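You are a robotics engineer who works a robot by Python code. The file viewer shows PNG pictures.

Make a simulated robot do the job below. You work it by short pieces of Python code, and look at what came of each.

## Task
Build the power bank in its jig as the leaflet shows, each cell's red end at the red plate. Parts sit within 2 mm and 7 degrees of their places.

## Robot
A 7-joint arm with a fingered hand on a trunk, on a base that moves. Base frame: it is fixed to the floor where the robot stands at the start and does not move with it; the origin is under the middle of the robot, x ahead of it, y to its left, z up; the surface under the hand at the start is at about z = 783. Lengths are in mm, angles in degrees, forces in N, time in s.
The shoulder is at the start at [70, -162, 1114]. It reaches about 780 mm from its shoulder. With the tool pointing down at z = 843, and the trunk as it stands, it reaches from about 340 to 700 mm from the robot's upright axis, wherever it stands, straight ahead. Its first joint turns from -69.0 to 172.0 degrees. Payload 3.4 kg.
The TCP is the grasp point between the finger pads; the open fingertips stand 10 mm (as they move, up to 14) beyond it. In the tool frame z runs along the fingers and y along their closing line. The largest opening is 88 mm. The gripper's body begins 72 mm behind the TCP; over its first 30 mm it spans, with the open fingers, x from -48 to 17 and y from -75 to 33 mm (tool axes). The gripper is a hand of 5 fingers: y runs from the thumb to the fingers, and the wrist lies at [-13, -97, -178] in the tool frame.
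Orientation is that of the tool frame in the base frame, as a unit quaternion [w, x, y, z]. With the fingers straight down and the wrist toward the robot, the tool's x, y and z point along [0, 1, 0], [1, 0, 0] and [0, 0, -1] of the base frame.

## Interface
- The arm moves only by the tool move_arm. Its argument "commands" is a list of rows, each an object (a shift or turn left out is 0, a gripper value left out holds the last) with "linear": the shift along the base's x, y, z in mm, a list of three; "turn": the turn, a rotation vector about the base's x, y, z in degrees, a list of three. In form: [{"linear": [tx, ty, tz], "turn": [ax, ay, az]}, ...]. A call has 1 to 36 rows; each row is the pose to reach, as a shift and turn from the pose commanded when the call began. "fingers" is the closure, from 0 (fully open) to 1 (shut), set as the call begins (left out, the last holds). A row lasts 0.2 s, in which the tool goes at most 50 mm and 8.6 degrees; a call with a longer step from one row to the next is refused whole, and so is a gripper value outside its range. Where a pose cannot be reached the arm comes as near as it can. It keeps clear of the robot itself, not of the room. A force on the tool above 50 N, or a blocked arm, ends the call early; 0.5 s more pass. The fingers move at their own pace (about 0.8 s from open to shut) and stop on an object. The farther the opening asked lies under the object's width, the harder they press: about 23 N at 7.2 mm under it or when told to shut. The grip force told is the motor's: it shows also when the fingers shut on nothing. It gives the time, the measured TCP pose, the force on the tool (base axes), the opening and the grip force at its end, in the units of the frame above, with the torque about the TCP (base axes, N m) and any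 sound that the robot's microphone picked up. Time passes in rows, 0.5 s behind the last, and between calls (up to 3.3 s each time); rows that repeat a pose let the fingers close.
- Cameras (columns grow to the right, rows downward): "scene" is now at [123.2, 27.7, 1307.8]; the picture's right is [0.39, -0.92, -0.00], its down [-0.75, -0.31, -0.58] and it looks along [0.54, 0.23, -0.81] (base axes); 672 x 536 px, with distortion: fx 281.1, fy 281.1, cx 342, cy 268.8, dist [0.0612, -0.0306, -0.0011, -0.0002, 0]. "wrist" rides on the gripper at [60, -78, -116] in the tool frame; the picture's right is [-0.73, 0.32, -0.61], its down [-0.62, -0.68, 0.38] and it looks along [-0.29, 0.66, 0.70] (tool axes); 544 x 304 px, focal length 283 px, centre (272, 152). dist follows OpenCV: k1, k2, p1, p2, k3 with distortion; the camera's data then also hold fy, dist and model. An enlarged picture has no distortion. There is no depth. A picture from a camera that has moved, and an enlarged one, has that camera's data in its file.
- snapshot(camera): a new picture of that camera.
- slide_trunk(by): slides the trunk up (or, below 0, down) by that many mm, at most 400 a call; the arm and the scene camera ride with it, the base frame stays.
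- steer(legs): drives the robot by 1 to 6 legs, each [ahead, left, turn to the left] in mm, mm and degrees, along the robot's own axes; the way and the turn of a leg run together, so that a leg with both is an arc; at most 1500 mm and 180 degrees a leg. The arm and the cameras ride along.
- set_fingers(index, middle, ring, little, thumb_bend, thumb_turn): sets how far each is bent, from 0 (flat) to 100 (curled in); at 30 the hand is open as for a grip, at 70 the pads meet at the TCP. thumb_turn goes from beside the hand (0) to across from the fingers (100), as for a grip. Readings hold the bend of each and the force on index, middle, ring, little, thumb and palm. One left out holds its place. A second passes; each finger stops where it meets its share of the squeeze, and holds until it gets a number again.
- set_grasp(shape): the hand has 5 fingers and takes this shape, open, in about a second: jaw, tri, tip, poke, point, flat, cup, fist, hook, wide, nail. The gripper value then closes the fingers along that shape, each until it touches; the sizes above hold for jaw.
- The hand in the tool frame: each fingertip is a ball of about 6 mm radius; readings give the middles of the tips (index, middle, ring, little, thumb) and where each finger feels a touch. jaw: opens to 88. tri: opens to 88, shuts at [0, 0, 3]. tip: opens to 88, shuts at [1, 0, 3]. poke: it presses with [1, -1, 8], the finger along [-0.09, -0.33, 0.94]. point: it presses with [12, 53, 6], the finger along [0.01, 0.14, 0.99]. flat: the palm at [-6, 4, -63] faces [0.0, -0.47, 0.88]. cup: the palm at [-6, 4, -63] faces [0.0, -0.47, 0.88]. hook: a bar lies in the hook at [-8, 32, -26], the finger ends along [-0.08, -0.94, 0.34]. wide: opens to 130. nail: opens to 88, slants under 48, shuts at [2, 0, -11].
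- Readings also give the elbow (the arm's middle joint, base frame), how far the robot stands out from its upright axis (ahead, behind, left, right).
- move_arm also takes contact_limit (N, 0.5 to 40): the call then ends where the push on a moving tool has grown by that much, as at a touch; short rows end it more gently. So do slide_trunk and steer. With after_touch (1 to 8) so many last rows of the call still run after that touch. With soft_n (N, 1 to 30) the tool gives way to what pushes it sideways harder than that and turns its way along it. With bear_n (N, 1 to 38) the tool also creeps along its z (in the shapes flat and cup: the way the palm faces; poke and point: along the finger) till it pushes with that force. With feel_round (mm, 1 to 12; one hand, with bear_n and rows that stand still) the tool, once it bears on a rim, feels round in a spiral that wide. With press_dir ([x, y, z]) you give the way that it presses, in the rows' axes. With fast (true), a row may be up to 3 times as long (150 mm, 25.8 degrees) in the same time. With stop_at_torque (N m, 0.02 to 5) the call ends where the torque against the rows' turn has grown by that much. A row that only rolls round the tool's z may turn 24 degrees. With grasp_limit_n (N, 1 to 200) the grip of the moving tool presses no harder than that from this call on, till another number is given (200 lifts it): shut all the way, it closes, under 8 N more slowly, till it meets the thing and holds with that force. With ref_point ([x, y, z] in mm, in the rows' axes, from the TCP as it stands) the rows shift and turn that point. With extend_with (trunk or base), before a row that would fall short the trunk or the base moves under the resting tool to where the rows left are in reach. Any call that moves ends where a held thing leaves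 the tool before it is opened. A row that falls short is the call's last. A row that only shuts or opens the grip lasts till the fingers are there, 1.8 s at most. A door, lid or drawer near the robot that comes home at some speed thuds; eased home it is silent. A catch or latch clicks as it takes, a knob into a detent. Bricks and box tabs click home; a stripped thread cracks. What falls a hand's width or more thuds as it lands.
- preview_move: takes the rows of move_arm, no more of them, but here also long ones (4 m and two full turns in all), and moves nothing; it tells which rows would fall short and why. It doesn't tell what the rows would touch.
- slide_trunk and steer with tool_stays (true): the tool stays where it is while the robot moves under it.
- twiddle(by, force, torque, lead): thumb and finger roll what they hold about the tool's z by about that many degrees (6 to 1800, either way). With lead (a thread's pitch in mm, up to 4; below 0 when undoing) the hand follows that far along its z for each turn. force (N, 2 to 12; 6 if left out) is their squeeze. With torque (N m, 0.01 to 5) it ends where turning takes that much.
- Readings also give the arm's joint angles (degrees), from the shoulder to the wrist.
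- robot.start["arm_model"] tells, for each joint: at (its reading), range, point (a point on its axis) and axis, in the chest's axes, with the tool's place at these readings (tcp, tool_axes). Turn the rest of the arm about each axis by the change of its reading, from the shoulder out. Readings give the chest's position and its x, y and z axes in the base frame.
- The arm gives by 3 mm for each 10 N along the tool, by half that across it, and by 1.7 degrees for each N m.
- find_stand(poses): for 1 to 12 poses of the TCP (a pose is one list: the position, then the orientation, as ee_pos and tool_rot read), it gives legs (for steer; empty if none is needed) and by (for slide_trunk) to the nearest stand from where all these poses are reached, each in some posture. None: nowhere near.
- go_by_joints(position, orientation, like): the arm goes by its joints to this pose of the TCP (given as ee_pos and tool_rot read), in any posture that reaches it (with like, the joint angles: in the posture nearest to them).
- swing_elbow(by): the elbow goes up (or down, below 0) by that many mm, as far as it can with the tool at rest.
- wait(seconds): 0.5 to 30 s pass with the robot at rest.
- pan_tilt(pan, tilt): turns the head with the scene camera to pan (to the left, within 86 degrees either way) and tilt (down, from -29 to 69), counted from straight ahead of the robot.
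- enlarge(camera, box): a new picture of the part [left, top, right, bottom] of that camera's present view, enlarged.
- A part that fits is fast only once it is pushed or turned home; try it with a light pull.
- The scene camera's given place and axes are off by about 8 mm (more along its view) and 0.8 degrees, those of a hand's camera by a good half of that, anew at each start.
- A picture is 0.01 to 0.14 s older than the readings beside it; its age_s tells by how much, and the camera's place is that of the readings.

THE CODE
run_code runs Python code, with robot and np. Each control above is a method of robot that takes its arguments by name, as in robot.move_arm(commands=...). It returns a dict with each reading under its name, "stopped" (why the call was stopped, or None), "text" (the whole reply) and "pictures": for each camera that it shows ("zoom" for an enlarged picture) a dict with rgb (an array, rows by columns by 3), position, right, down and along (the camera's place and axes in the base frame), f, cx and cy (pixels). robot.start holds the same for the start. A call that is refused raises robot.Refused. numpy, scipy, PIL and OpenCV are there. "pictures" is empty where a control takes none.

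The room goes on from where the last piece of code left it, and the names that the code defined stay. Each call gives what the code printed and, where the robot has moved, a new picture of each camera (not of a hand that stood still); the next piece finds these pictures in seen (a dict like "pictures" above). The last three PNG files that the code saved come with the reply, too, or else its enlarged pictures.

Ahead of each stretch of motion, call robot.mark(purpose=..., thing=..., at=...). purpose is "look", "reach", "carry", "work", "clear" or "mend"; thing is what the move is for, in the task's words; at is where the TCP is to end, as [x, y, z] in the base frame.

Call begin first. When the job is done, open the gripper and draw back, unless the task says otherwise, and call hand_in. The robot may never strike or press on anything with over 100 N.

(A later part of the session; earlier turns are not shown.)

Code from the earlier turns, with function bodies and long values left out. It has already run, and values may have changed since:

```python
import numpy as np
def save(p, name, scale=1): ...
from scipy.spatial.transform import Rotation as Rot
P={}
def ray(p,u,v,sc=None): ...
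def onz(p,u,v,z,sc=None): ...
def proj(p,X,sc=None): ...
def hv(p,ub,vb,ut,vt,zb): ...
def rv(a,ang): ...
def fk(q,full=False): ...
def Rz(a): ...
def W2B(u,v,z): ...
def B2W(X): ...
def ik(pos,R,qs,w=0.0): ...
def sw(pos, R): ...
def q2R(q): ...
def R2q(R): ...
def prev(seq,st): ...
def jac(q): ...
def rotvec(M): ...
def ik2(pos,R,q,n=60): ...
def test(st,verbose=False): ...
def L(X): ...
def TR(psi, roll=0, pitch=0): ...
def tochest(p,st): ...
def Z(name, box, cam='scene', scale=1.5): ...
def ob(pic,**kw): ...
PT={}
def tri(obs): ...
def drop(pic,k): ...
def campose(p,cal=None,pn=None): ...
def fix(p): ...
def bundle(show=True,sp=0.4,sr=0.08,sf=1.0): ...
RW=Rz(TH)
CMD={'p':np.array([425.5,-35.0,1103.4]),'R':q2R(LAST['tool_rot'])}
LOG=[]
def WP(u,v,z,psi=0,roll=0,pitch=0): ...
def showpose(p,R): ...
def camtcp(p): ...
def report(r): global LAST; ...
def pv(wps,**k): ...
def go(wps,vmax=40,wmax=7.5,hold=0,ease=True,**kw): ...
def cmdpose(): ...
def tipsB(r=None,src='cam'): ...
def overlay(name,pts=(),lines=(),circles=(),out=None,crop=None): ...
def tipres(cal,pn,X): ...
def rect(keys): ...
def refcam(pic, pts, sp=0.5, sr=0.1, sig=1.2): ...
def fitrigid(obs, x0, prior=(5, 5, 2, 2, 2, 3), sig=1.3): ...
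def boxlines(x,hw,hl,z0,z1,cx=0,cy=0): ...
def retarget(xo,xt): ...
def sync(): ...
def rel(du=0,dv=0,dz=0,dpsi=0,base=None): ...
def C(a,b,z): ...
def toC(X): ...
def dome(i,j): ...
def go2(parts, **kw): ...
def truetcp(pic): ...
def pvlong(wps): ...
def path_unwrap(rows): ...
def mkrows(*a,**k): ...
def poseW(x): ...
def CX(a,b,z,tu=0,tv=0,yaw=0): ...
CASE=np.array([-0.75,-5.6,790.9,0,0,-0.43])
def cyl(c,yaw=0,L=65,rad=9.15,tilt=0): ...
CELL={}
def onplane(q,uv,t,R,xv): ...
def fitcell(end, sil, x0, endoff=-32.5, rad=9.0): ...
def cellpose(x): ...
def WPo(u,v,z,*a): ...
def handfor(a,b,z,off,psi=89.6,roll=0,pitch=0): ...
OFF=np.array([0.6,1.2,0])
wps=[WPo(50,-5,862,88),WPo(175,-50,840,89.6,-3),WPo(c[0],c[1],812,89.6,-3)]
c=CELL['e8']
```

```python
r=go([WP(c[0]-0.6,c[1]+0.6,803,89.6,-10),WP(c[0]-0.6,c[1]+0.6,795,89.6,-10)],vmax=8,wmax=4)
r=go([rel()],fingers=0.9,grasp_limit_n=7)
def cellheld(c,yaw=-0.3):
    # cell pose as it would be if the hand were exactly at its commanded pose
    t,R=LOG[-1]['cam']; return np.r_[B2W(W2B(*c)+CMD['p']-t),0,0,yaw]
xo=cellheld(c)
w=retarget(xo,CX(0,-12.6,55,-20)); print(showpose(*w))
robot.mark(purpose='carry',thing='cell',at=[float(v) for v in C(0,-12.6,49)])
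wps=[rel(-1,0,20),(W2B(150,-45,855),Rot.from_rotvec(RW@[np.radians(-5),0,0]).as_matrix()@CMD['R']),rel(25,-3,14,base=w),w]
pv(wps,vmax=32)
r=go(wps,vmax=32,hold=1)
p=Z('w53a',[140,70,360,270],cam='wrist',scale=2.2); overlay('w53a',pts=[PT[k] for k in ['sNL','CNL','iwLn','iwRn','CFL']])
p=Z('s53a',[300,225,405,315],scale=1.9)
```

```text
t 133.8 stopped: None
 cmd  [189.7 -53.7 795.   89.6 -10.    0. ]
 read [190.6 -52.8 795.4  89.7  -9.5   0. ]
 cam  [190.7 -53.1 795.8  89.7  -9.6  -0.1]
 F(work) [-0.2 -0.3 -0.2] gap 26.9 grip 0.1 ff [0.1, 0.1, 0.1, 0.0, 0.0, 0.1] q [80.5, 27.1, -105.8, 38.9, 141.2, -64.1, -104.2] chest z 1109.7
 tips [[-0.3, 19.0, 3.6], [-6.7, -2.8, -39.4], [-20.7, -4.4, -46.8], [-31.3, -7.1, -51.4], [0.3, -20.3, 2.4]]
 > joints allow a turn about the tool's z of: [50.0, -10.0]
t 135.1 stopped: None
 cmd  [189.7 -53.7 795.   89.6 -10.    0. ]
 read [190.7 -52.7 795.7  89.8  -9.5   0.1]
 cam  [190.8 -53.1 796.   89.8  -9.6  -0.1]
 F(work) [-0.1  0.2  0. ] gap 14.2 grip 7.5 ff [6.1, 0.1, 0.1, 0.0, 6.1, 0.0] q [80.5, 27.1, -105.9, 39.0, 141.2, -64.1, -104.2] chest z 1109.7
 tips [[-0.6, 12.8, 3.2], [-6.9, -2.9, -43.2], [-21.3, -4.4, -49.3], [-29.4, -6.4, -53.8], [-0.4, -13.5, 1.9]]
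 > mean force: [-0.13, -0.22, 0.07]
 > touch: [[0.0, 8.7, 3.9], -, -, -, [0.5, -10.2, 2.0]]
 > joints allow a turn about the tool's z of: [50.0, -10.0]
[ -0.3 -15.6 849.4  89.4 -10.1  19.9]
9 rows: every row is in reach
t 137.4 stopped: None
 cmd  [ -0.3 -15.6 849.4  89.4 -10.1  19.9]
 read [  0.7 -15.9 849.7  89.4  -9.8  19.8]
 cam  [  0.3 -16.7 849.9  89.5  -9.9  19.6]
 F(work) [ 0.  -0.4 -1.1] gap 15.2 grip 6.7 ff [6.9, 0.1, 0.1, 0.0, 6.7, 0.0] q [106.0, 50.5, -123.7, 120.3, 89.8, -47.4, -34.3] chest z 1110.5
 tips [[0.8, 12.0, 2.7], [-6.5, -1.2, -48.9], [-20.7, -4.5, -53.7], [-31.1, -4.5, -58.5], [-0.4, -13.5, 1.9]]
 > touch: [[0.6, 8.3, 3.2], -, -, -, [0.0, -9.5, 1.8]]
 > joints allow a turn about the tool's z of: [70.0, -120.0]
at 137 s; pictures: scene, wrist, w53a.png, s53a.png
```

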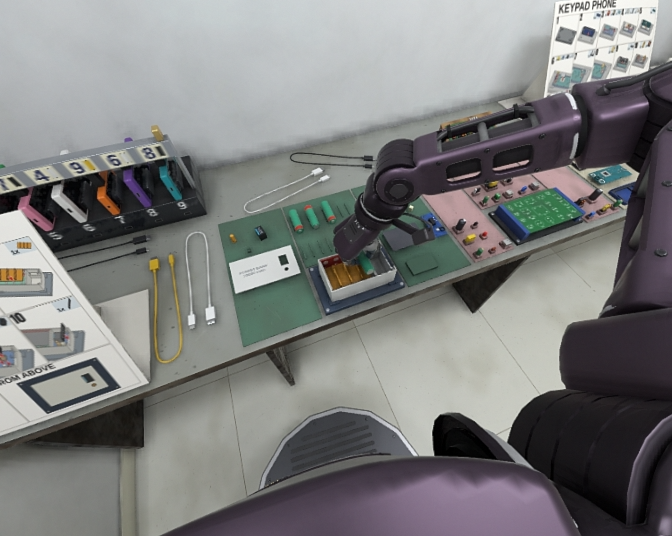

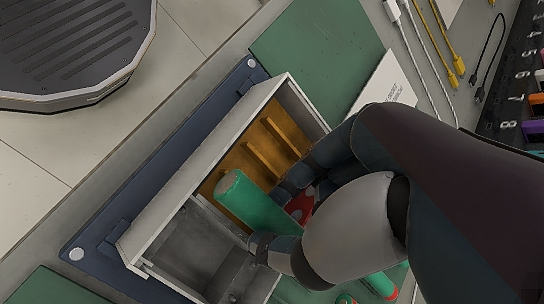

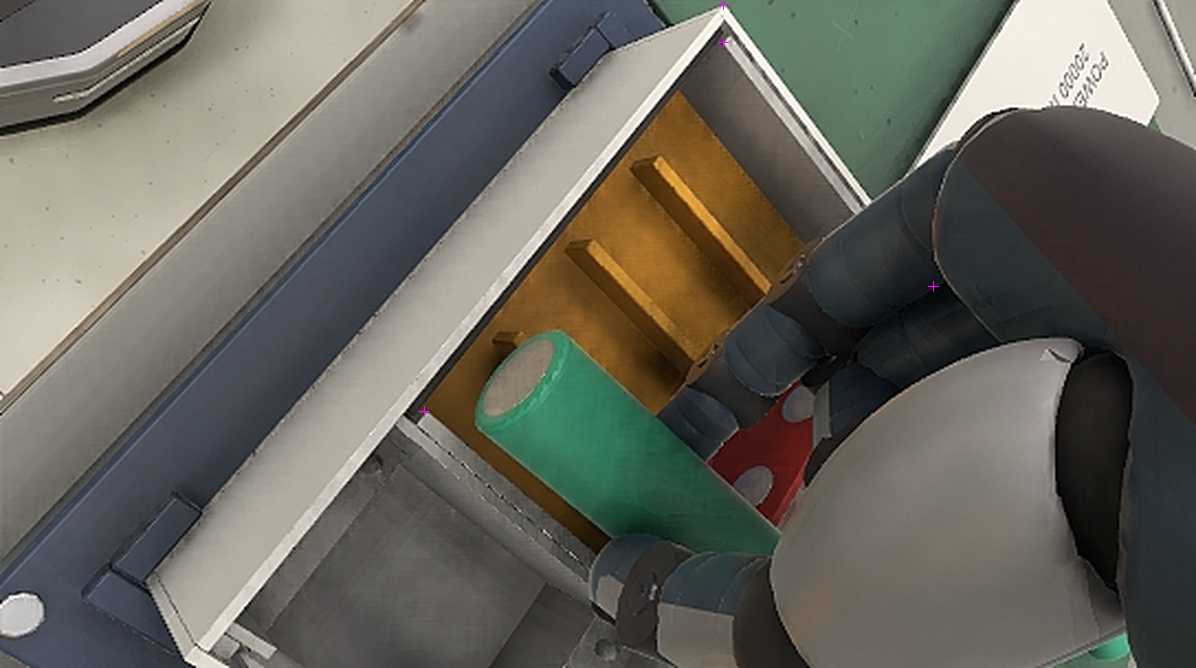

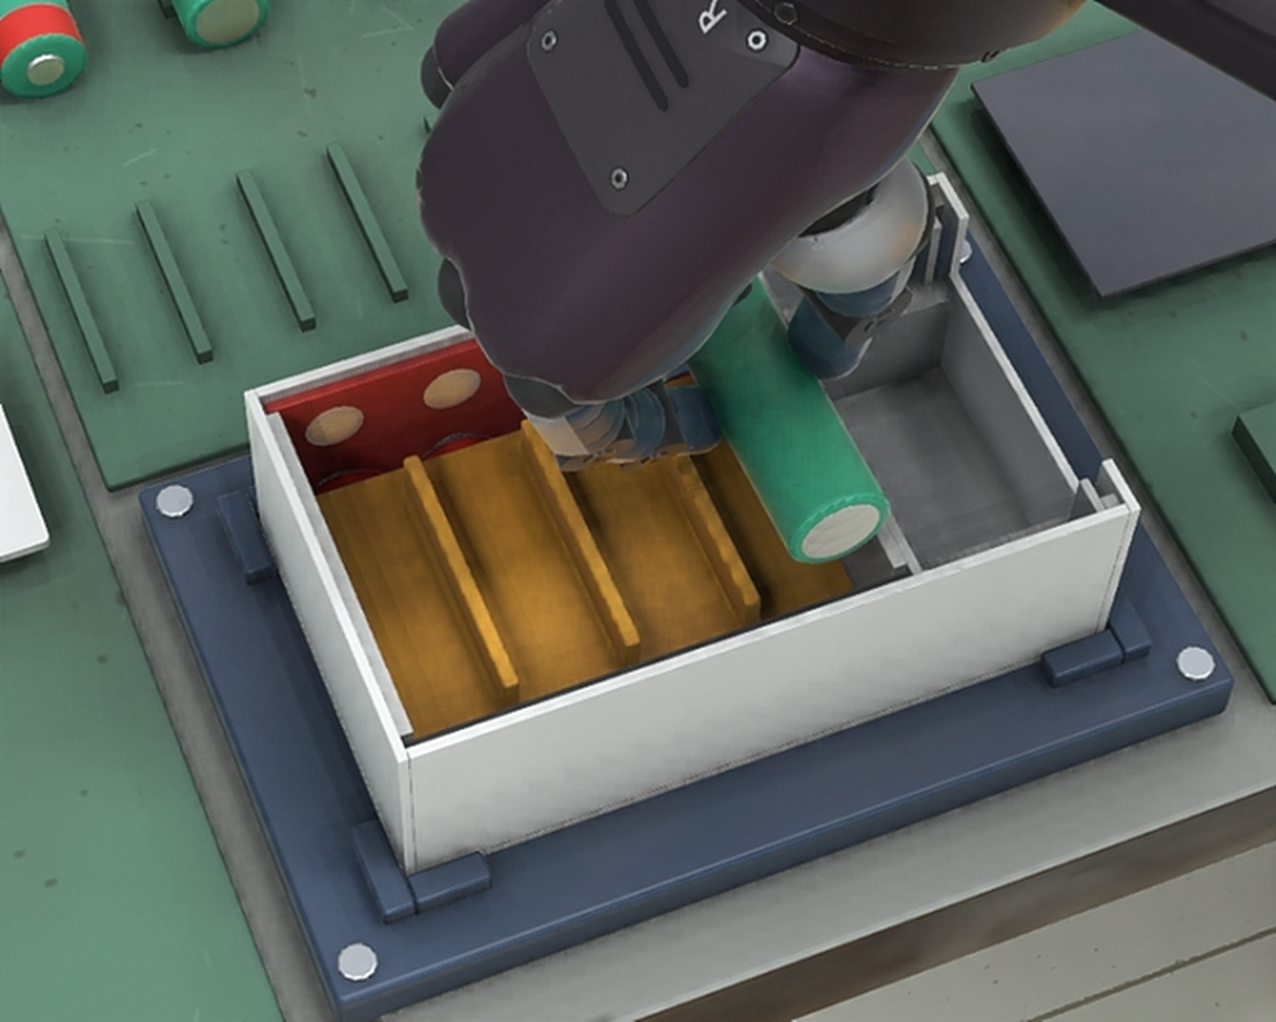

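```python
refcam('s53a',dict(sFL=(174,500),sNL=(357,962),sNR=(1195,663),CFL=(245,392),CFR=(941,172),CNR=(1140,507),n5=(44,68)))
refcam('w53a',dict(sNR=(20,614),CNL=(724,5),iwRn=(425,411)),sp=0.6)
xc=fitcell([('s53a',(841,531)),('w53a',(520,378))],[('s53a',(695,365)),('s53a',(786,541)),('s53a',(762,276)),('s53a',(882,497)),('w53a',(572,338)),('w53a',(778,528)),('w53a',(488,437)),('w53a',(608,538))],[0,-12.6,55,0,0])
xo=cellpose(xc)
w1=retarget(xo,cellpose([0,-12.6,52,0,0])); w2=retarget(xo,cellpose([0,-12.6,47,0,0]))
r=go2([([w1],dict(vmax=3,ease=False)),([w2],dict(vmax=2.5,ease=False))],contact_limit=3)
def cellnow(pic,xc):
    t,R=LOG[-1]['cam']; t0,R0=truetcp(pic); return toC(t+R@(R0.T@(C(*xc[:3])-t0)))
print(cellnow('w53a',xc))
```

```text
refcam ('scene', 81) [ 0.25 -0.13 -0.05 -0.04  0.   -0.02] before [ 1.7 -1.9  2.  -3.6  2.1 -3.8  0.8 -2.9  2.5 -1.9  1.3 -1.2  2.4 -0.8] after [-0.2  0.3  0.1 -1.1  0.4 -1.4 -1.1 -0.7  0.8  0.4 -0.3  1.3  0.5  1.1]
refcam ('wrist', 81) [-0.29 -0.09  0.54 -0.06  0.04 -0.  ] before [-4.8  2.5 -0.9 -0.6 -0.5  0. ] after [-0.9  0.6 -0.3  0.2  1.2 -0.7]
cell [  1.55 -13.12  57.61   1.07   2.15] res [ 1.2 -0.2  0.6 -0.8  0.  -0.4 -1.3 -0.8 -1.4 -1.6  1.5  1.1  0.8  2.4]
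t 138.5 stopped: None
 cmd  [ -1.7 -15.  838.8  89.1  -7.8  20. ]
 read [ -1.3 -14.3 839.9  89.5  -7.5  19.8]
 cam  [ -3.1 -15.1 838.2  89.5  -7.6  19.8]
 F(work) [ 0.7  0.3 -0.6] gap 14.8 grip 7.1 ff [6.3, 0.1, 0.0, 0.0, 6.2, 0.0] q [104.3, 49.3, -123.9, 118.6, 91.1, -47.5, -34.4] chest z 1110.4
 tips [[0.4, 12.0, 2.7], [-6.5, -1.2, -48.9], [-20.7, -4.5, -53.7], [-31.1, -4.5, -58.5], [0.8, -13.5, 1.4]]
 > touch: [[-0.6, 8.8, 3.9], -, -, -, [0.4, -9.3, 1.9]]
 > joints allow a turn about the tool's z of: [70.0, -110.0]
[ -1.7 -11.3  45.5]
at 139 s; pictures: scene, wrist
```

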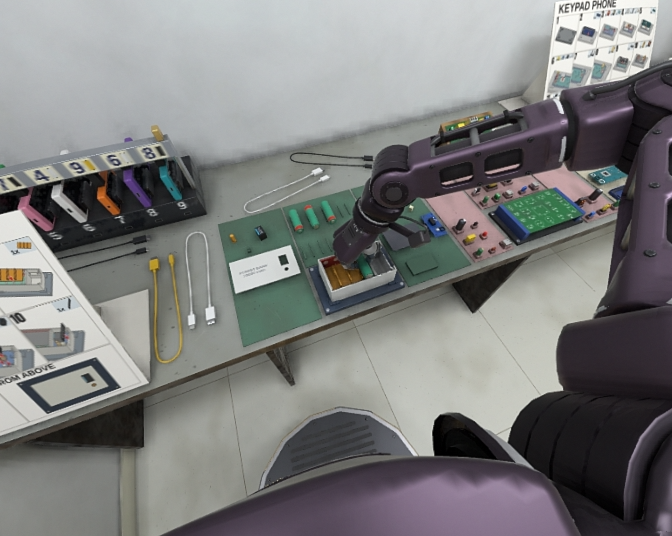

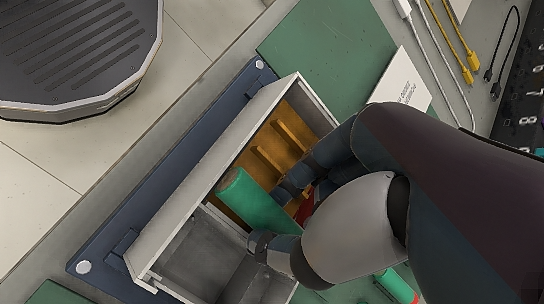

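```python
robot.mark(purpose='clear',thing='cell',at=[float(v) for v in C(0,-10,70)])
r=go2([([rel(0.7,-0.7,0.5)],dict(ease=False))],fingers=0.73)
p=Z('w54a',[140,70,360,290],cam='wrist',scale=2)
c=CELL['e6']
wps=[rel(0,0,18),WPo(60,0,866,89.6,-8,8),WPo(175,25,842,89.6,-8),WPo(c[0]-1,c[1],812,89.6,-8)]
pv(wps+[WPo(c[0]-1,c[1],795,89.6,-8)])
```

```text
t 139.2 stopped: None
 cmd  [ -1.  -15.7 839.3  89.1  -7.8  20. ]
 read [ -2.3 -16.8 840.4  89.4  -7.6  19.9]
 cam  [ -2.  -15.2 839.9  89.5  -7.5  19.6]
 F(work) [ 0.7  0.2 -0.5] gap 19.0 grip 0.0 ff [0.0, 0.0, 0.0, 0.0, 0.1, 0.0] q [104.4, 49.4, -123.8, 118.5, 91.2, -47.6, -34.8] chest z 1110.5
 tips [[-0.1, 14.7, 3.4], [-6.5, -1.2, -48.9], [-20.7, -4.5, -53.7], [-31.1, -4.5, -58.5], [-0.4, -16.9, 1.8]]
 > joints allow a turn about the tool's z of: [70.0, -110.0]
9 rows: every row is in reach
at 139 s; pictures: scene, wrist, w54a.png
```

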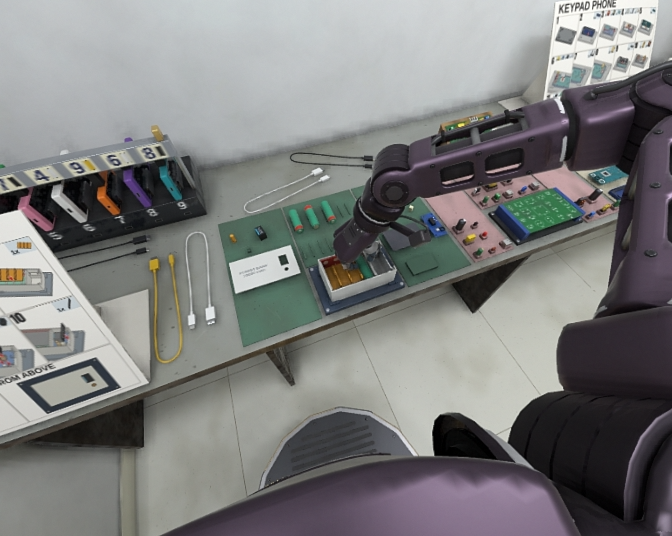

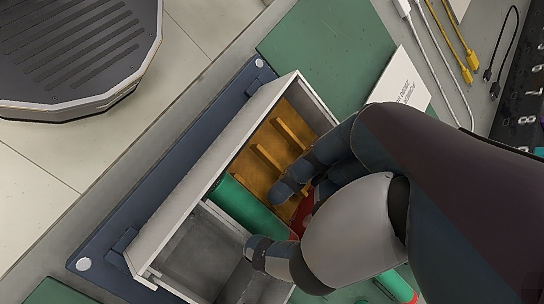

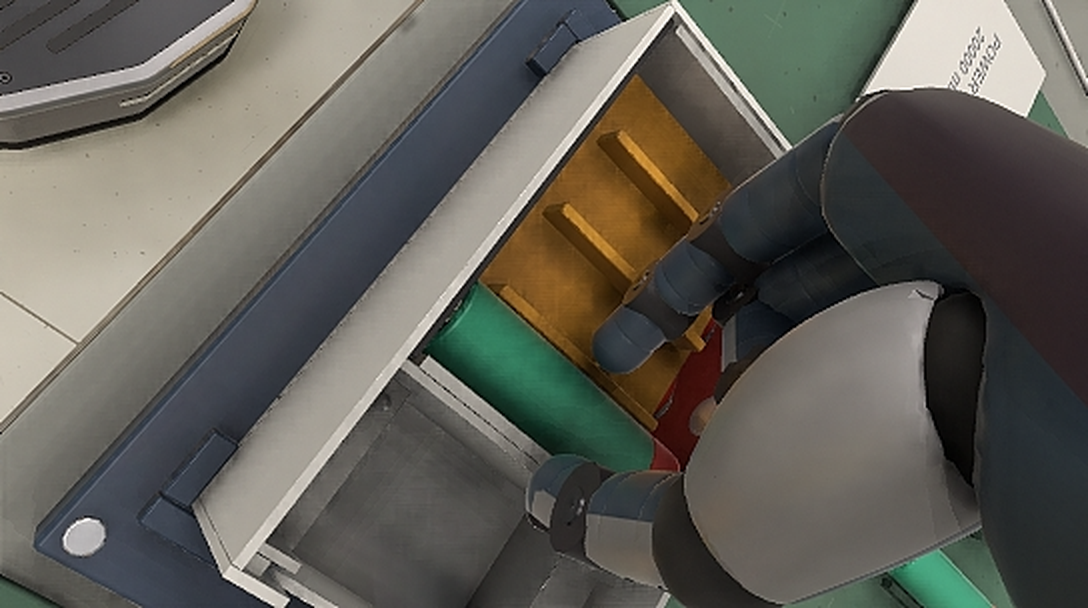

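```python
import inspect
Z('s55a',[300,225,405,315],scale=1.9)
Z('s55b',[280,170,420,290],scale=1.5)
```

```text
at 139 s; pictures: s55a.png, s55b.png
```

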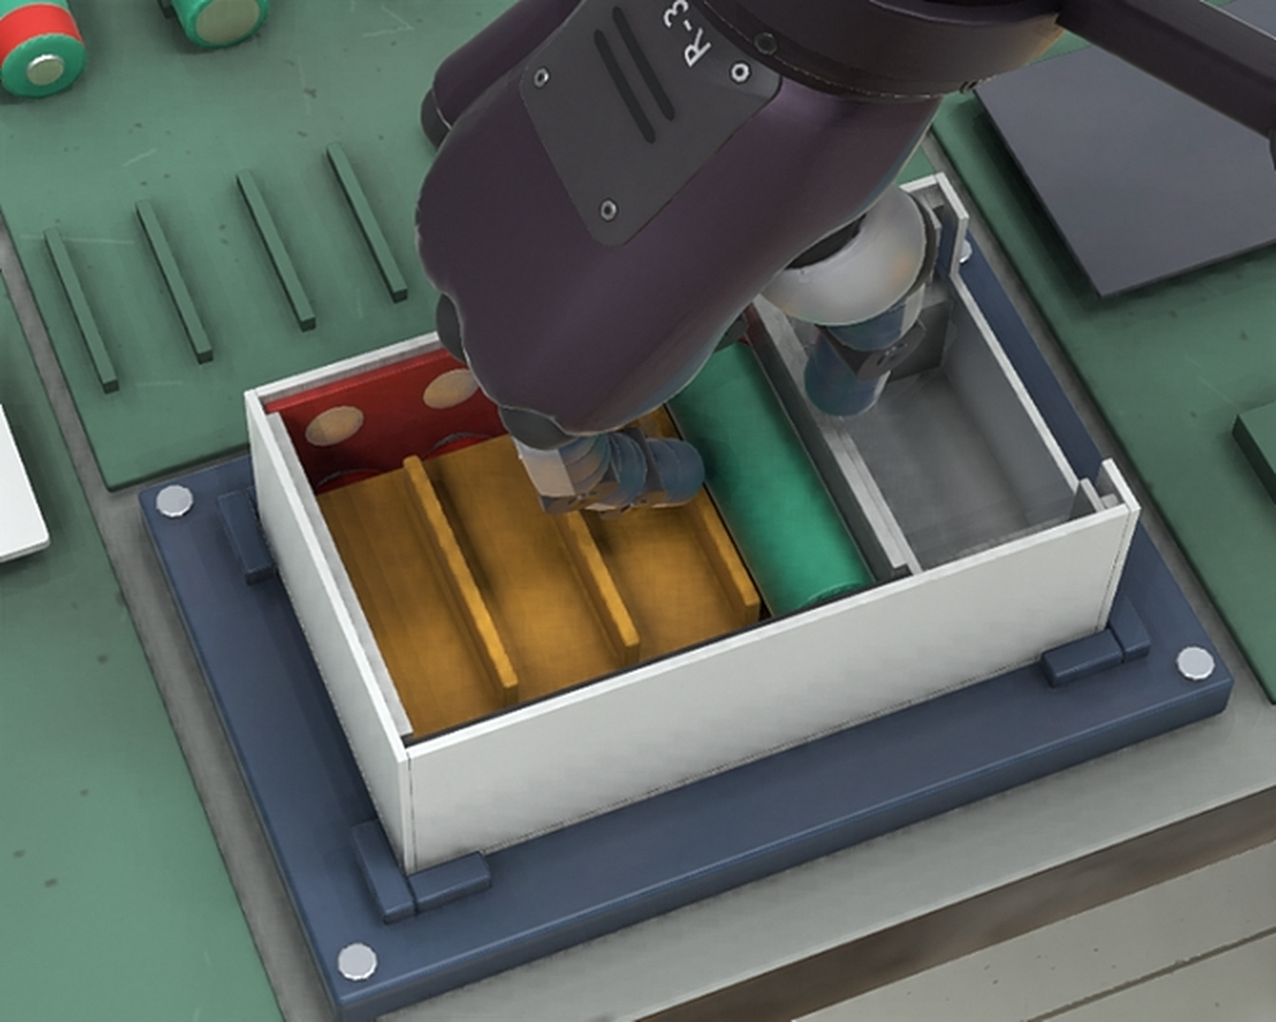

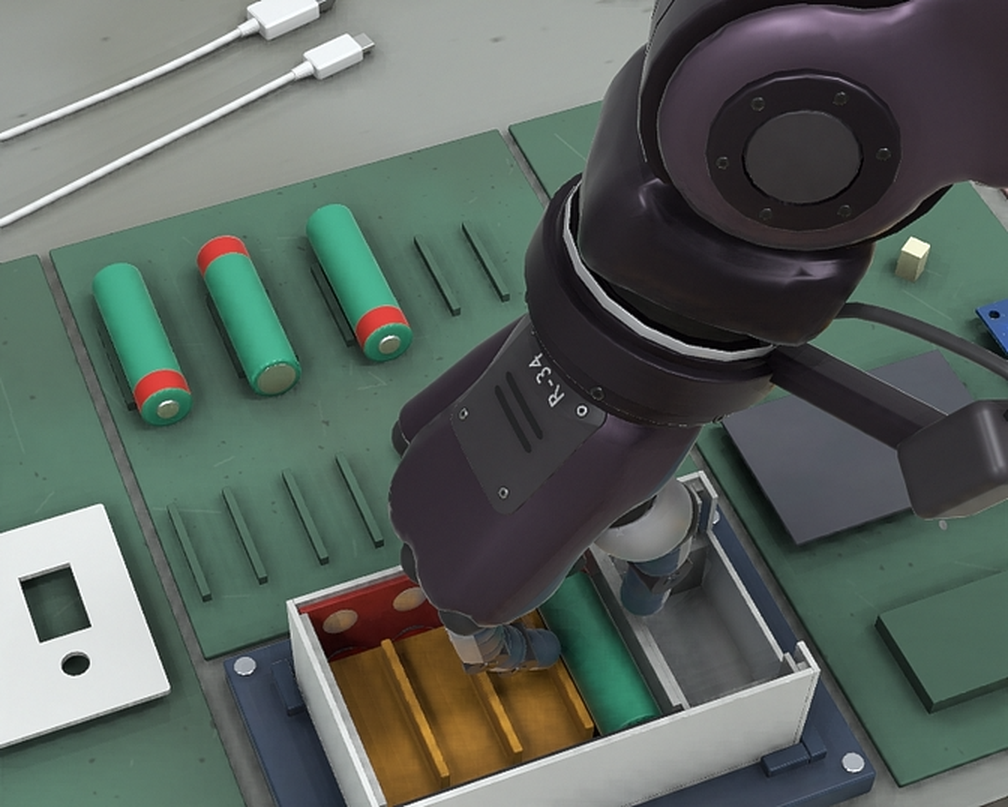

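```python
c=CELL['e6']
robot.mark(purpose='reach',thing='cell',at=[float(x) for x in W2B(c[0],c[1],795)])
wps=[rel(0,0,18),WPo(60,0,866,89.6,-8,8),WPo(175,25,842,89.6,-8),WPo(c[0]-1,c[1],812,89.6,-8)]
r=go(wps,fingers=0.69)
Z('w56a',[140,95,340,290],cam='wrist',scale=2.2)
overlay('w56a',lines=cyl(c,-0.3))
```

```text
t 141.3 stopped: None
 cmd  [190.2  27.7 812.   89.6  -8.   -0. ]
 read [192.2  28.3 813.1  89.7  -7.5  -0.4]
 cam  [191.9  27.9 811.1  89.9  -7.5  -0.4]
 F(work) [ 0.1 -0.6 -0.1] gap 26.9 grip 0.0 ff [0.0, 0.0, 0.1, 0.0, 0.0, 0.0] q [80.9, 23.9, -98.6, 49.3, 129.5, -60.4, -87.6] chest z 1107.2
 tips [[0.4, 20.4, 4.1], [-7.1, -3.4, -39.7], [-20.6, -6.2, -45.9], [-29.7, -7.0, -53.0], [0.4, -20.8, 1.8]]
 > joints allow a turn about the tool's z of: [40.0, -20.0]
at 141 s; pictures: scene, wrist, w56a.png
```

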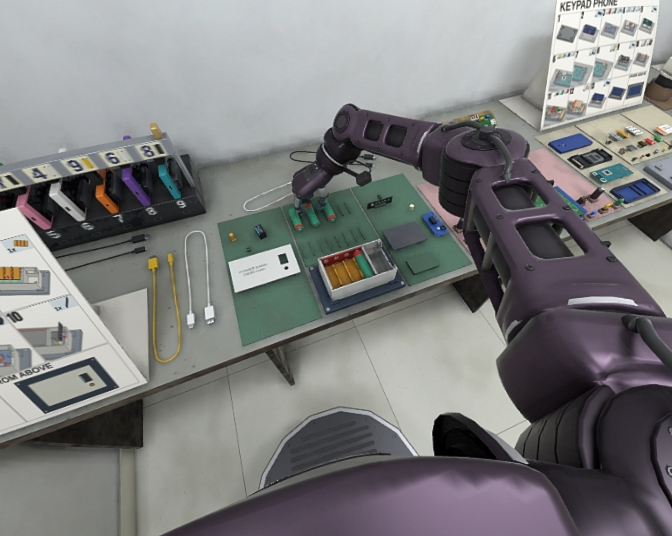

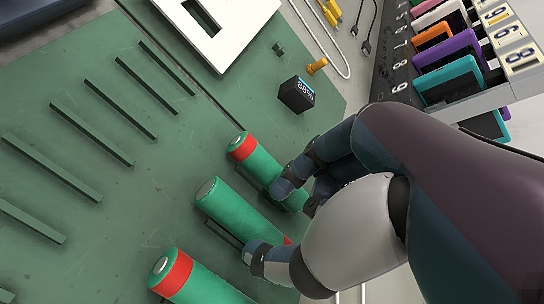

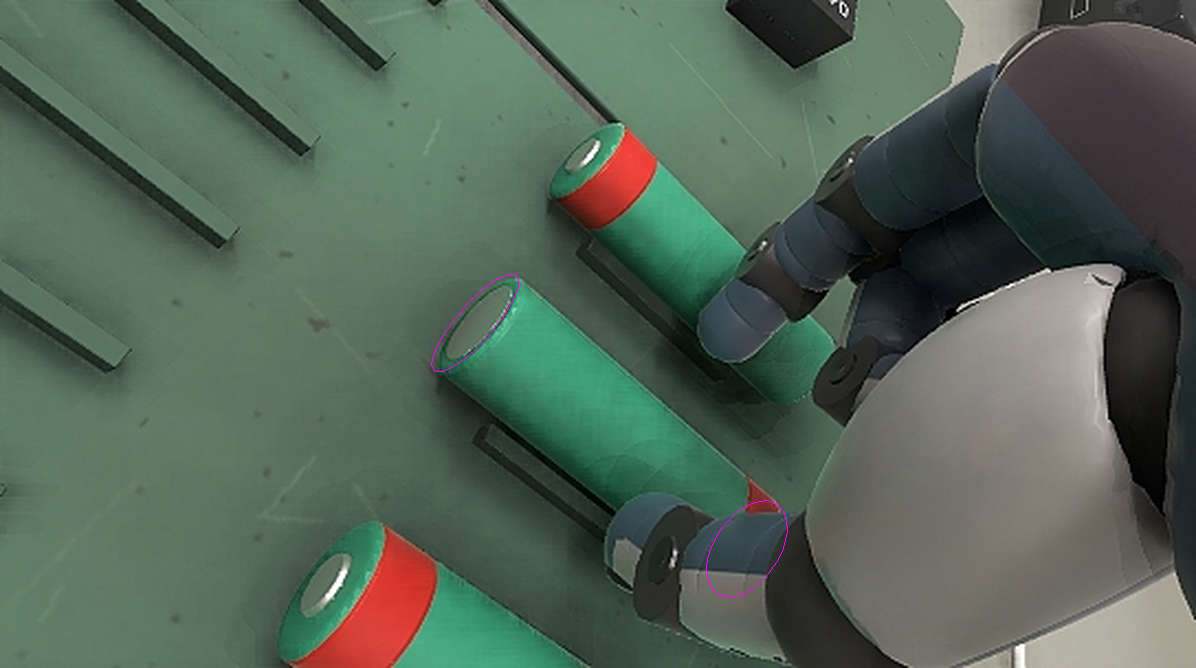

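```python
r=go([rel(-1.5,-1.2,-16.4)],contact_limit=4)
```

```text
t 142.4 stopped: None
 cmd  [188.7  26.5 795.6  89.6  -8.   -0. ]
 read [188.7  28.1 795.9  89.6  -7.6  -0.3]
 cam  [188.1  25.9 794.5  89.7  -7.7  -0.3]
 F(work) [-0.8  0.1 -0.6] gap 26.9 grip 0.1 ff [0.1, 0.0, 0.0, 0.0, 0.0, 0.0] q [80.2, 23.4, -101.5, 48.5, 132.2, -58.3, -89.8] chest z 1107.4
 tips [[0.4, 20.4, 4.1], [-7.1, -3.4, -39.7], [-20.6, -6.2, -45.9], [-29.7, -7.0, -53.0], [0.4, -20.8, 1.8]]
 > joints allow a turn about the tool's z of: [40.0, -20.0]
at 142 s; pictures: scene, wrist
```

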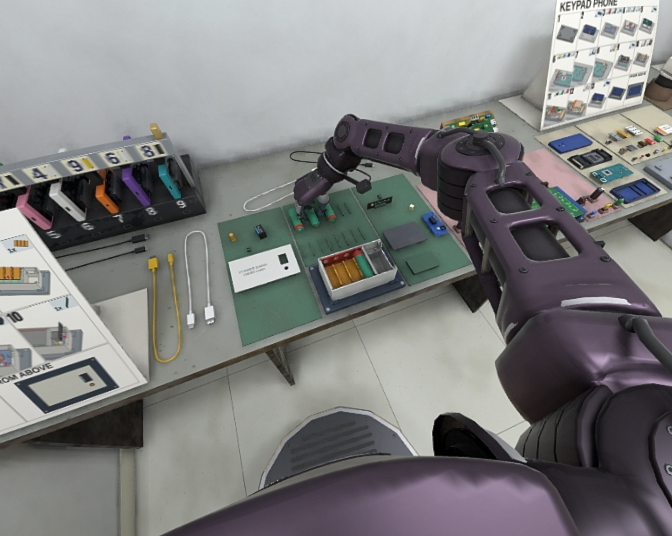

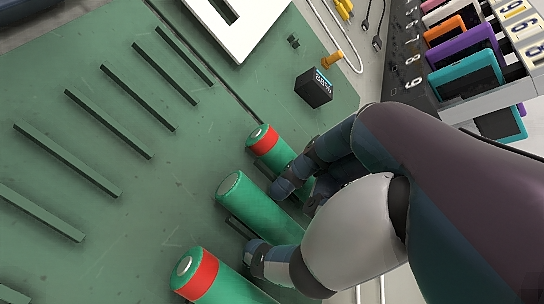

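```python
r=go([rel()],fingers=0.9,grasp_limit_n=7)
xo=cellheld(c); print(xo)
hv=retarget(xo,CX(0,51.7,57,20,0,0)); hv=(hv[0]+RW@np.array([OFF[0],0.6,0]),hv[1])
print(showpose(*hv))
mid=retarget(xo,np.r_[90,42,866,12,0,-0.4])
wps=[rel(0,0,22),retarget(xo,np.r_[165,30,848,4,0,-0.3]),mid,(hv[0]+np.array([0,0,12])+RW@np.array([12,0,0]),hv[1]),hv]
pv(wps)
```

```text
t 143.7 stopped: None
 cmd  [188.7  26.5 795.6  89.6  -8.   -0. ]
 read [188.6  27.9 796.   89.6  -7.6  -0.3]
 cam  [188.   25.8 794.7  89.7  -7.7  -0.3]
 F(work) [ 0.1 -0.6  0.4] gap 12.7 grip 7.8 ff [6.1, 0.0, 0.0, 0.1, 6.6, 0.0] q [80.2, 23.4, -101.5, 48.6, 132.1, -58.3, -89.8] chest z 1107.4
 tips [[0.9, 11.7, 3.8], [-6.9, -2.9, -44.7], [-20.6, -5.9, -49.6], [-29.7, -6.5, -55.6], [0.3, -13.8, 3.2]]
 > mean force: [0.24, -0.15, 0.11]
 > touch: [[0.7, 8.5, 3.6], -, -, -, [1.1, -10.3, 2.8]]
 > joints allow a turn about the tool's z of: [40.0, -20.0]
[191.4  27.1 792.7   0.    0.   -0.3]
[ -2.4  45.1 850.4  89.4  -7.7 -20. ]
8 rows: every row is in reach
at 144 s; pictures: scene, wrist
```

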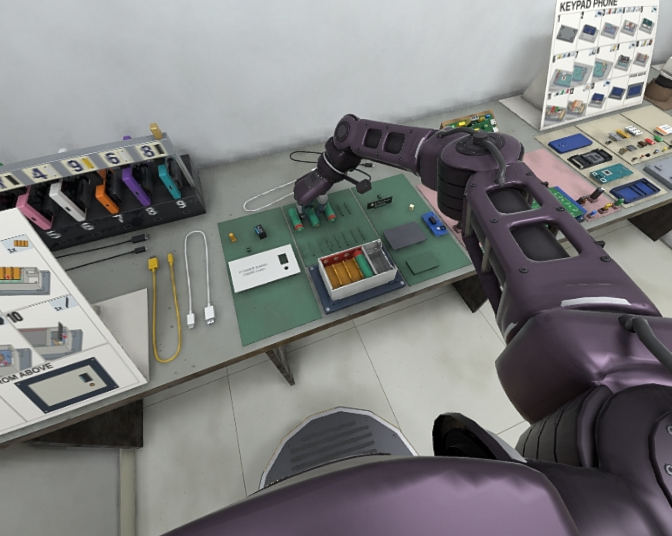

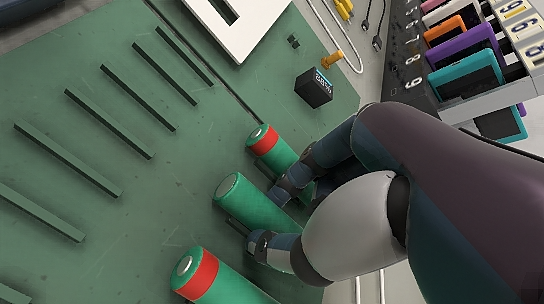

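```python
robot.mark(purpose='carry',thing='cell',at=[float(x) for x in hv[0]-np.array([0,0,10.5])])
r=go(wps)
Z('w57a',[140,95,340,290],cam='wrist',scale=2.2)
Z('s57a',[300,225,405,315],scale=1.9)
xe=CX(0,51.7,57)
overlay('w57a',pts=[PT[k] for k in ['CNL','CFL','CFR','CNR','iwRn','iwLn','iwLf','iwRf']],lines=cyl(xe[:3],-0.4))
overlay('s57a',pts=[PT[k] for k in ['CNL','CFL','CFR','CNR','sNL','sFL','sNR']],lines=cyl(xe[:3],-0.4))
```

```text
t 145.9 stopped: None
 cmd  [ -2.4  45.1 850.4  89.4  -7.7 -20. ]
 read [ -2.7  44.2 851.7  89.5  -7.5 -20. ]
 cam  [ -4.6  44.6 852.4  89.6  -7.6 -20.2]
 F(work) [ 0.3  0.2 -0.3] gap 12.1 grip 6.8 ff [6.1, 0.0, 0.0, 0.0, 6.1, 0.1] q [77.7, 61.1, -99.7, 112.0, 133.0, -35.5, -80.3] chest z 1108.3
 tips [[0.9, 11.7, 3.8], [-7.1, -2.6, -48.8], [-20.5, -5.3, -54.7], [-30.6, -4.1, -58.9], [0.3, -13.8, 3.2]]
 > touch: [[1.2, 8.4, 4.6], -, -, -, [1.0, -10.3, 3.9]]
 > joints allow a turn about the tool's z of: [30.0, -160.0]
at 146 s; pictures: scene, wrist, w57a.png, s57a.png
```

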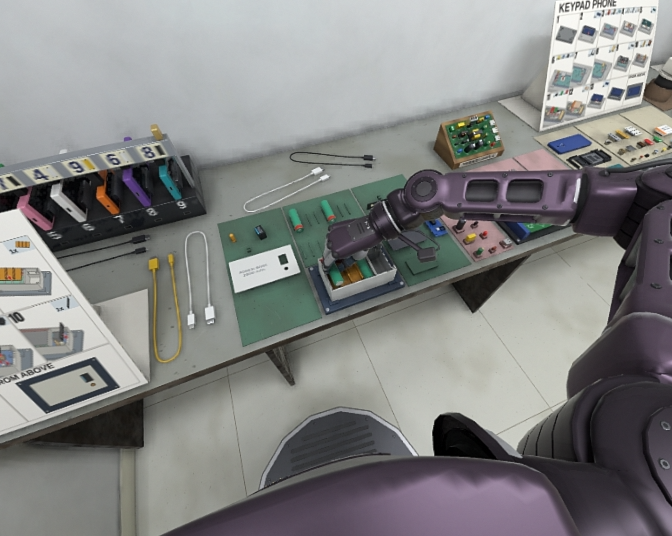

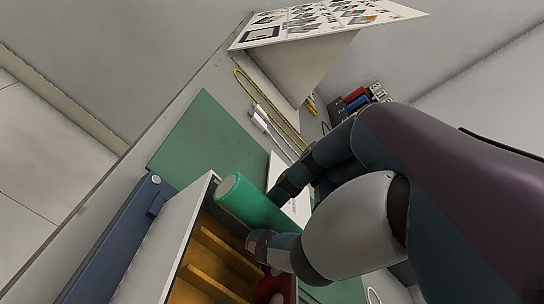

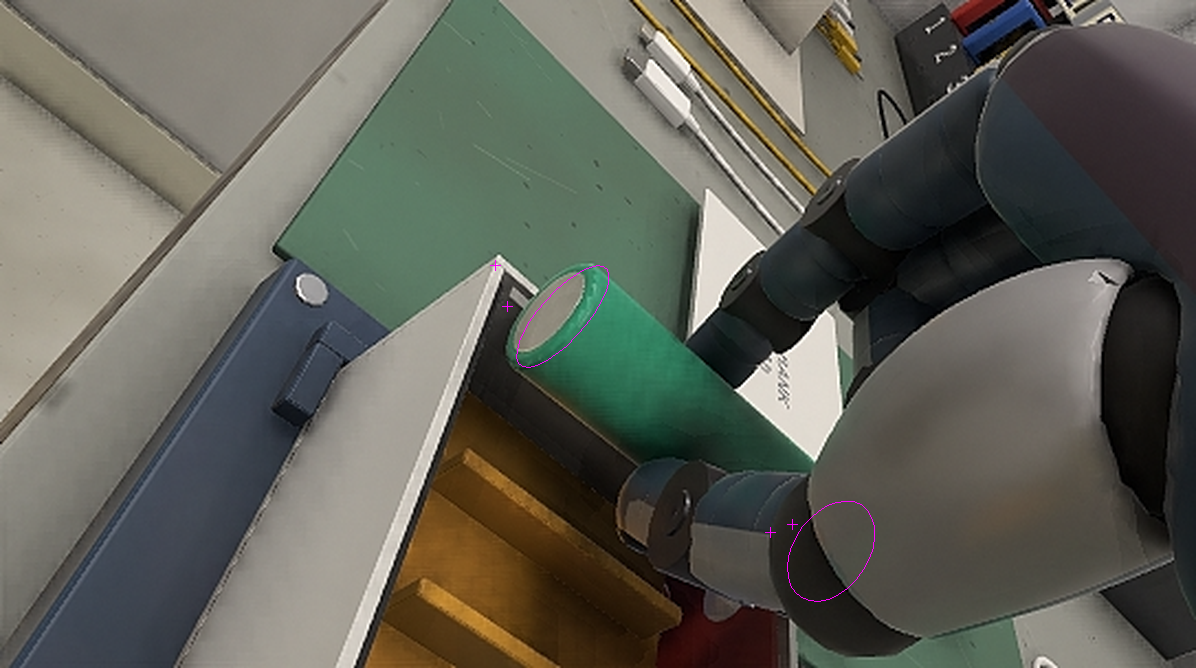

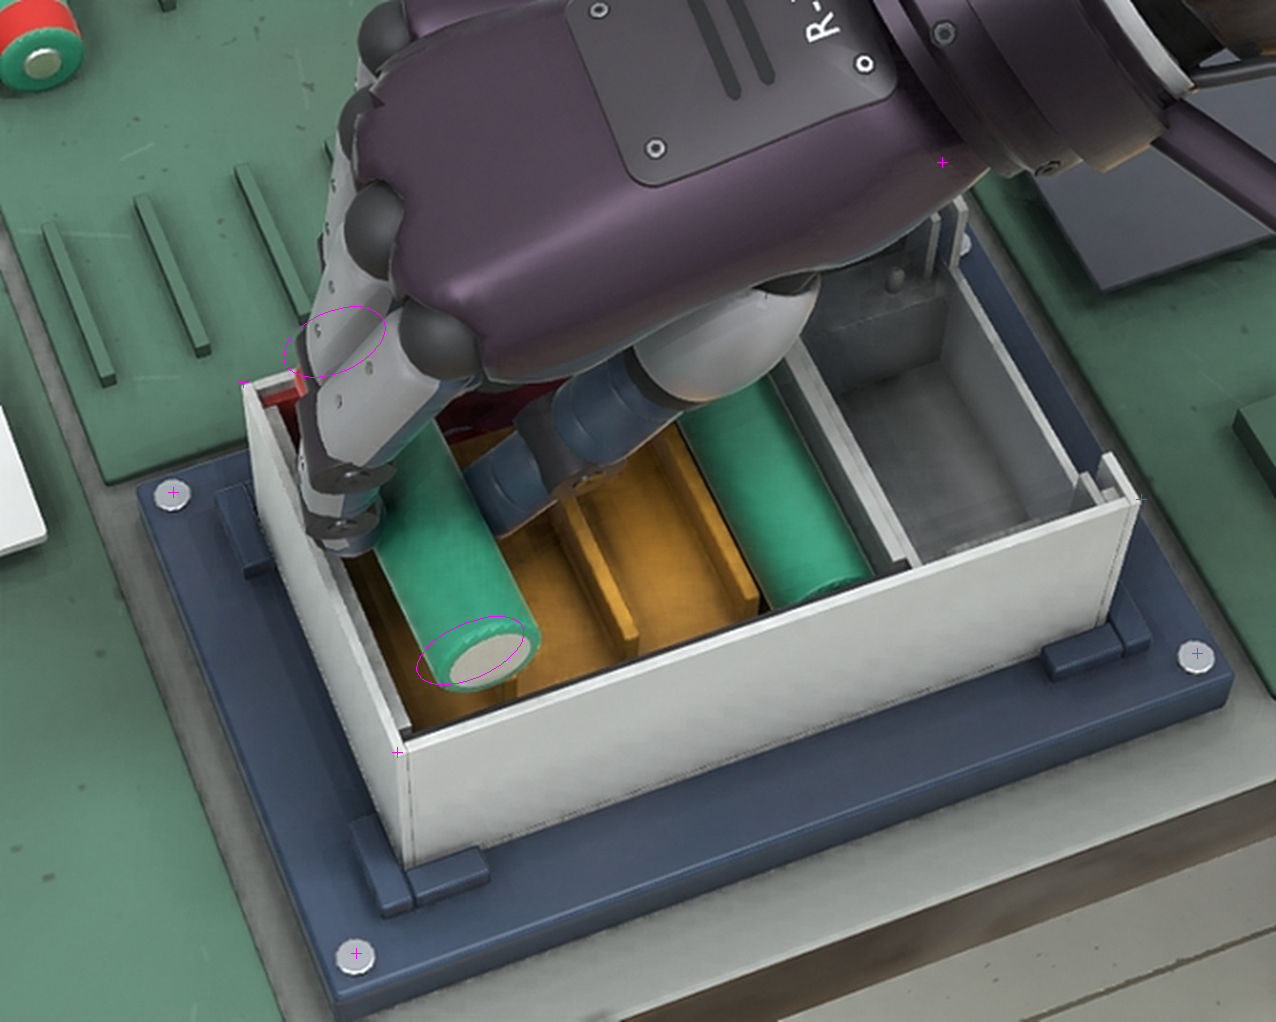

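```python
refcam('s57a',{'sFL':(172,495),'sNL':(355,957),'sNR':(1196,657),'CFL':(243,385)})
refcam('w57a',{'sNL':(311,289),'CNL':(498,256)})
xc=fitcell([('s57a',(489,659)),('w57a',(551,311))],[('s57a',(375,545)),('s57a',(425,648)),('s57a',(440,428)),('s57a',(530,610)),('w57a',(610,277)),('w57a',(800,455)),('w57a',(520,368)),('w57a',(625,450))],[0,51.7,57,0,0])
```

```text
refcam ('scene', 87) [ 0.1  -0.1   0.01 -0.06 -0.02  0.02] before [ 1.3 -2.9  1.8 -4.   1.2 -3.7  0.3 -2.7] after [ 0.2  0.1  0.4 -0.7  0.1  0.  -0.7  0.4]
refcam ('wrist', 87) [ 0.3  -0.87 -0.72 -0.13  0.   -0.07] before [-2.5  9.9 -2.7  9.8] after [ 0.   1.  -0.2  0.2]
cell [-1.81 49.62 56.29  1.33 -1.14] res [-0.  -0.8  0.3  0.1  0.7  0.9 -0.  -0.9  0.1  0.2 -0.5 -1.3 -0.3 -2.9]
at 146 s; pictures: none, as the robot has not moved
```

```python
r=go([rel(1.8,1.8,-3,-0.6),rel(1.8,1.8,-9.3,-0.6)],contact_limit=3)
print(cellnow('w57a',xc))
Z('s58a',[300,225,405,315],scale=1.9)
overlay('s58a',lines=cyl(CX(0,51.7,46.5)[:3],-0.4))
```

```text
t 146.7 stopped: None
 cmd  [ -0.6  46.9 841.1  88.8  -7.7 -20. ]
 read [ -0.2  45.5 843.   89.1  -7.5 -20.2]
 cam  [ -1.6  45.1 842.1  89.2  -7.5 -20.3]
 F(work) [ 0.4  0.  -0.5] gap 12.1 grip 7.2 ff [5.8, 0.0, 0.1, 0.0, 6.0, 0.1] q [76.1, 60.2, -99.5, 110.9, 132.9, -34.7, -81.1] chest z 1108.4
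 tips [[0.9, 11.7, 3.8], [-7.1, -2.6, -48.8], [-20.4, -3.2, -55.6], [-30.6, -4.1, -58.9], [0.8, -14.2, 3.1]]
 > touch: [[0.2, 8.0, 4.2], -, -, -, [1.4, -10.4, 4.1]]
 > joints allow a turn about the tool's z of: [40.0, -160.0]
[ 0.4 51.2 47. ]
at 147 s; pictures: scene, wrist, s58a.png
```

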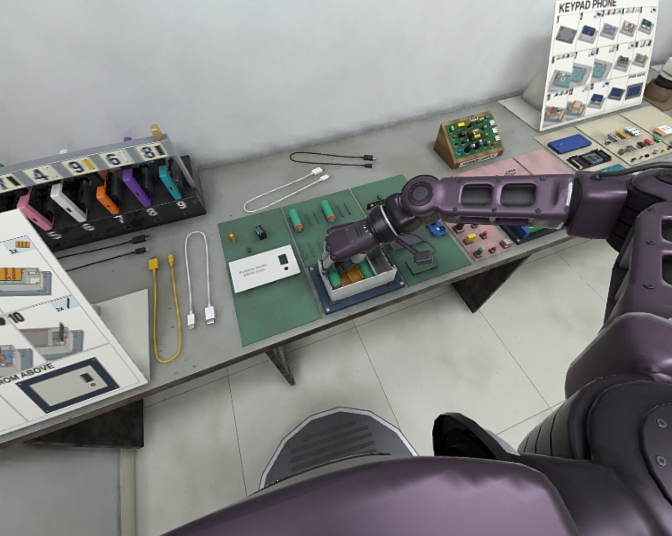

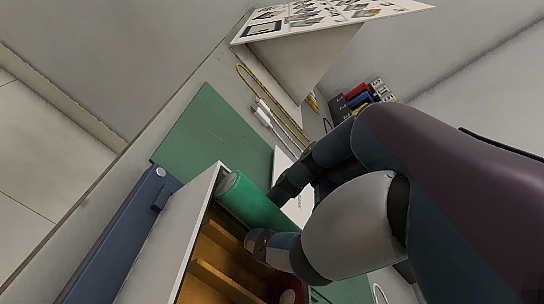

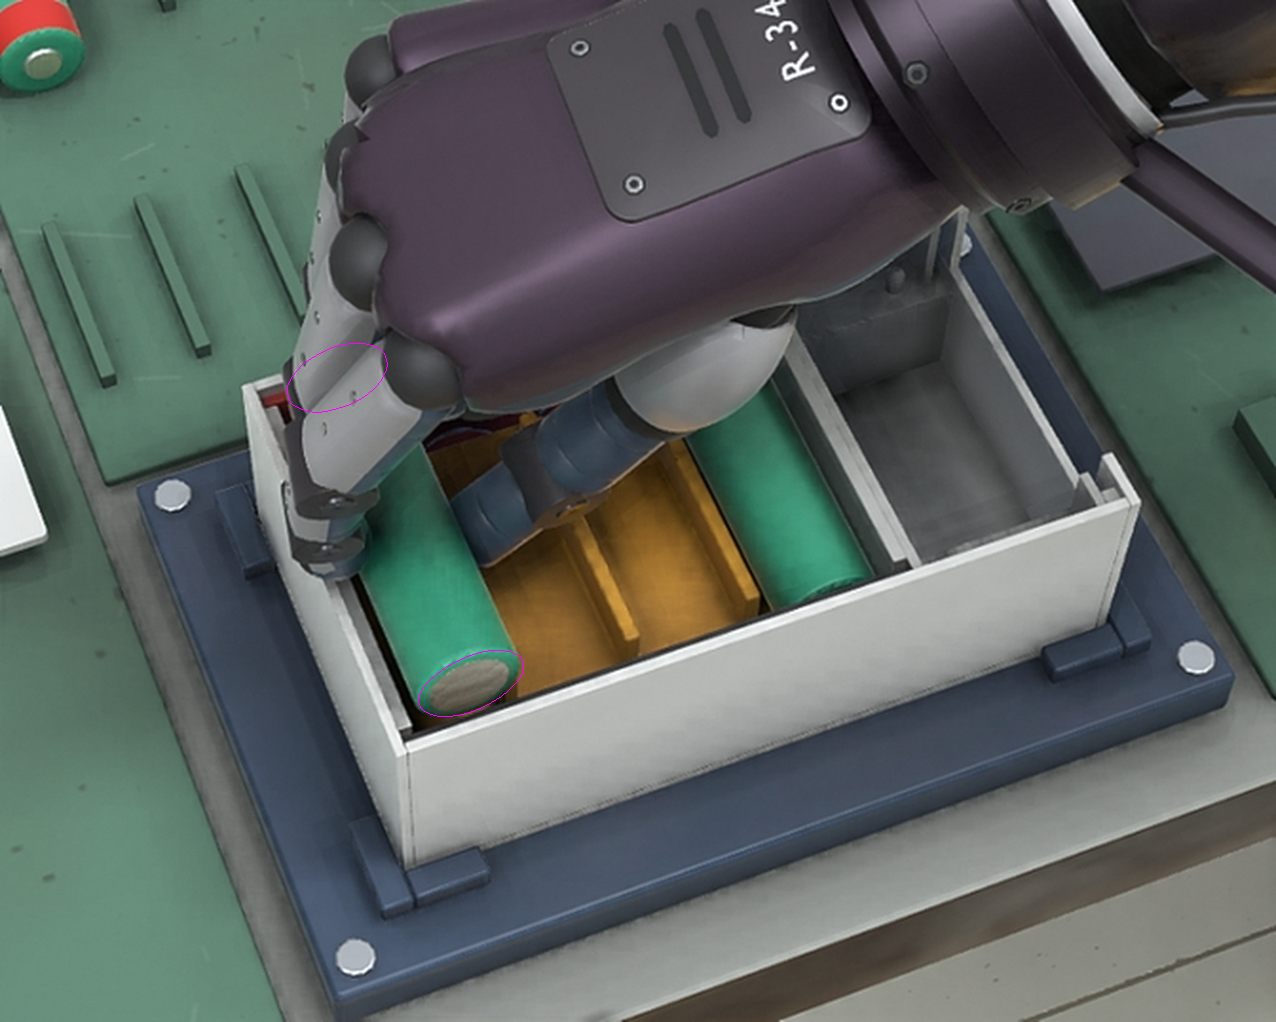

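```python
robot.mark(purpose='clear',thing='cell',at=[float(x) for x in CMD['p']])
r=go([rel()],fingers=0.73)
Z('s59a',[300,225,405,315],scale=1.9)
overlay('s59a',lines=cyl(CX(0,52.8,30.7)[:3],-0.4))
c=CELL['n7']
wps=[rel(0,0,20),WPo(40,35,880,55,-3,-10),WPo(110,10,875,-15,3,0),WPo(175,-12,845,-75,7,4),WPo(c[0],c[1],812,-90.4,8,5)]
pv(wps,wmax=8.2)
```

```text
t 148.2 stopped: None
 cmd  [ -0.6  46.9 841.1  88.8  -7.7 -20. ]
 read [ -0.1  45.4 843.2  88.9  -7.5 -20.2]
 cam  [ -1.6  45.  842.3  89.1  -7.5 -20.2]
 F(work) [-0.2 -0.6 -0.5] gap 20.5 grip 0.1 ff [0.1, 0.1, 0.0, 0.0, 0.0, 0.0] q [76.2, 60.2, -99.5, 110.9, 132.9, -34.7, -81.0] chest z 1108.4
 tips [[0.2, 17.4, 4.2], [-6.8, -2.1, -41.1], [-21.0, -7.0, -48.4], [-30.7, -7.4, -53.2], [0.0, -18.7, 2.4]]
 > mean force: [-0.22, 0.04, -0.01]
 > joints allow a turn about the tool's z of: [40.0, -160.0]
24 rows: every row is in reach
at 148 s; pictures: scene, wrist, s59a.png
```

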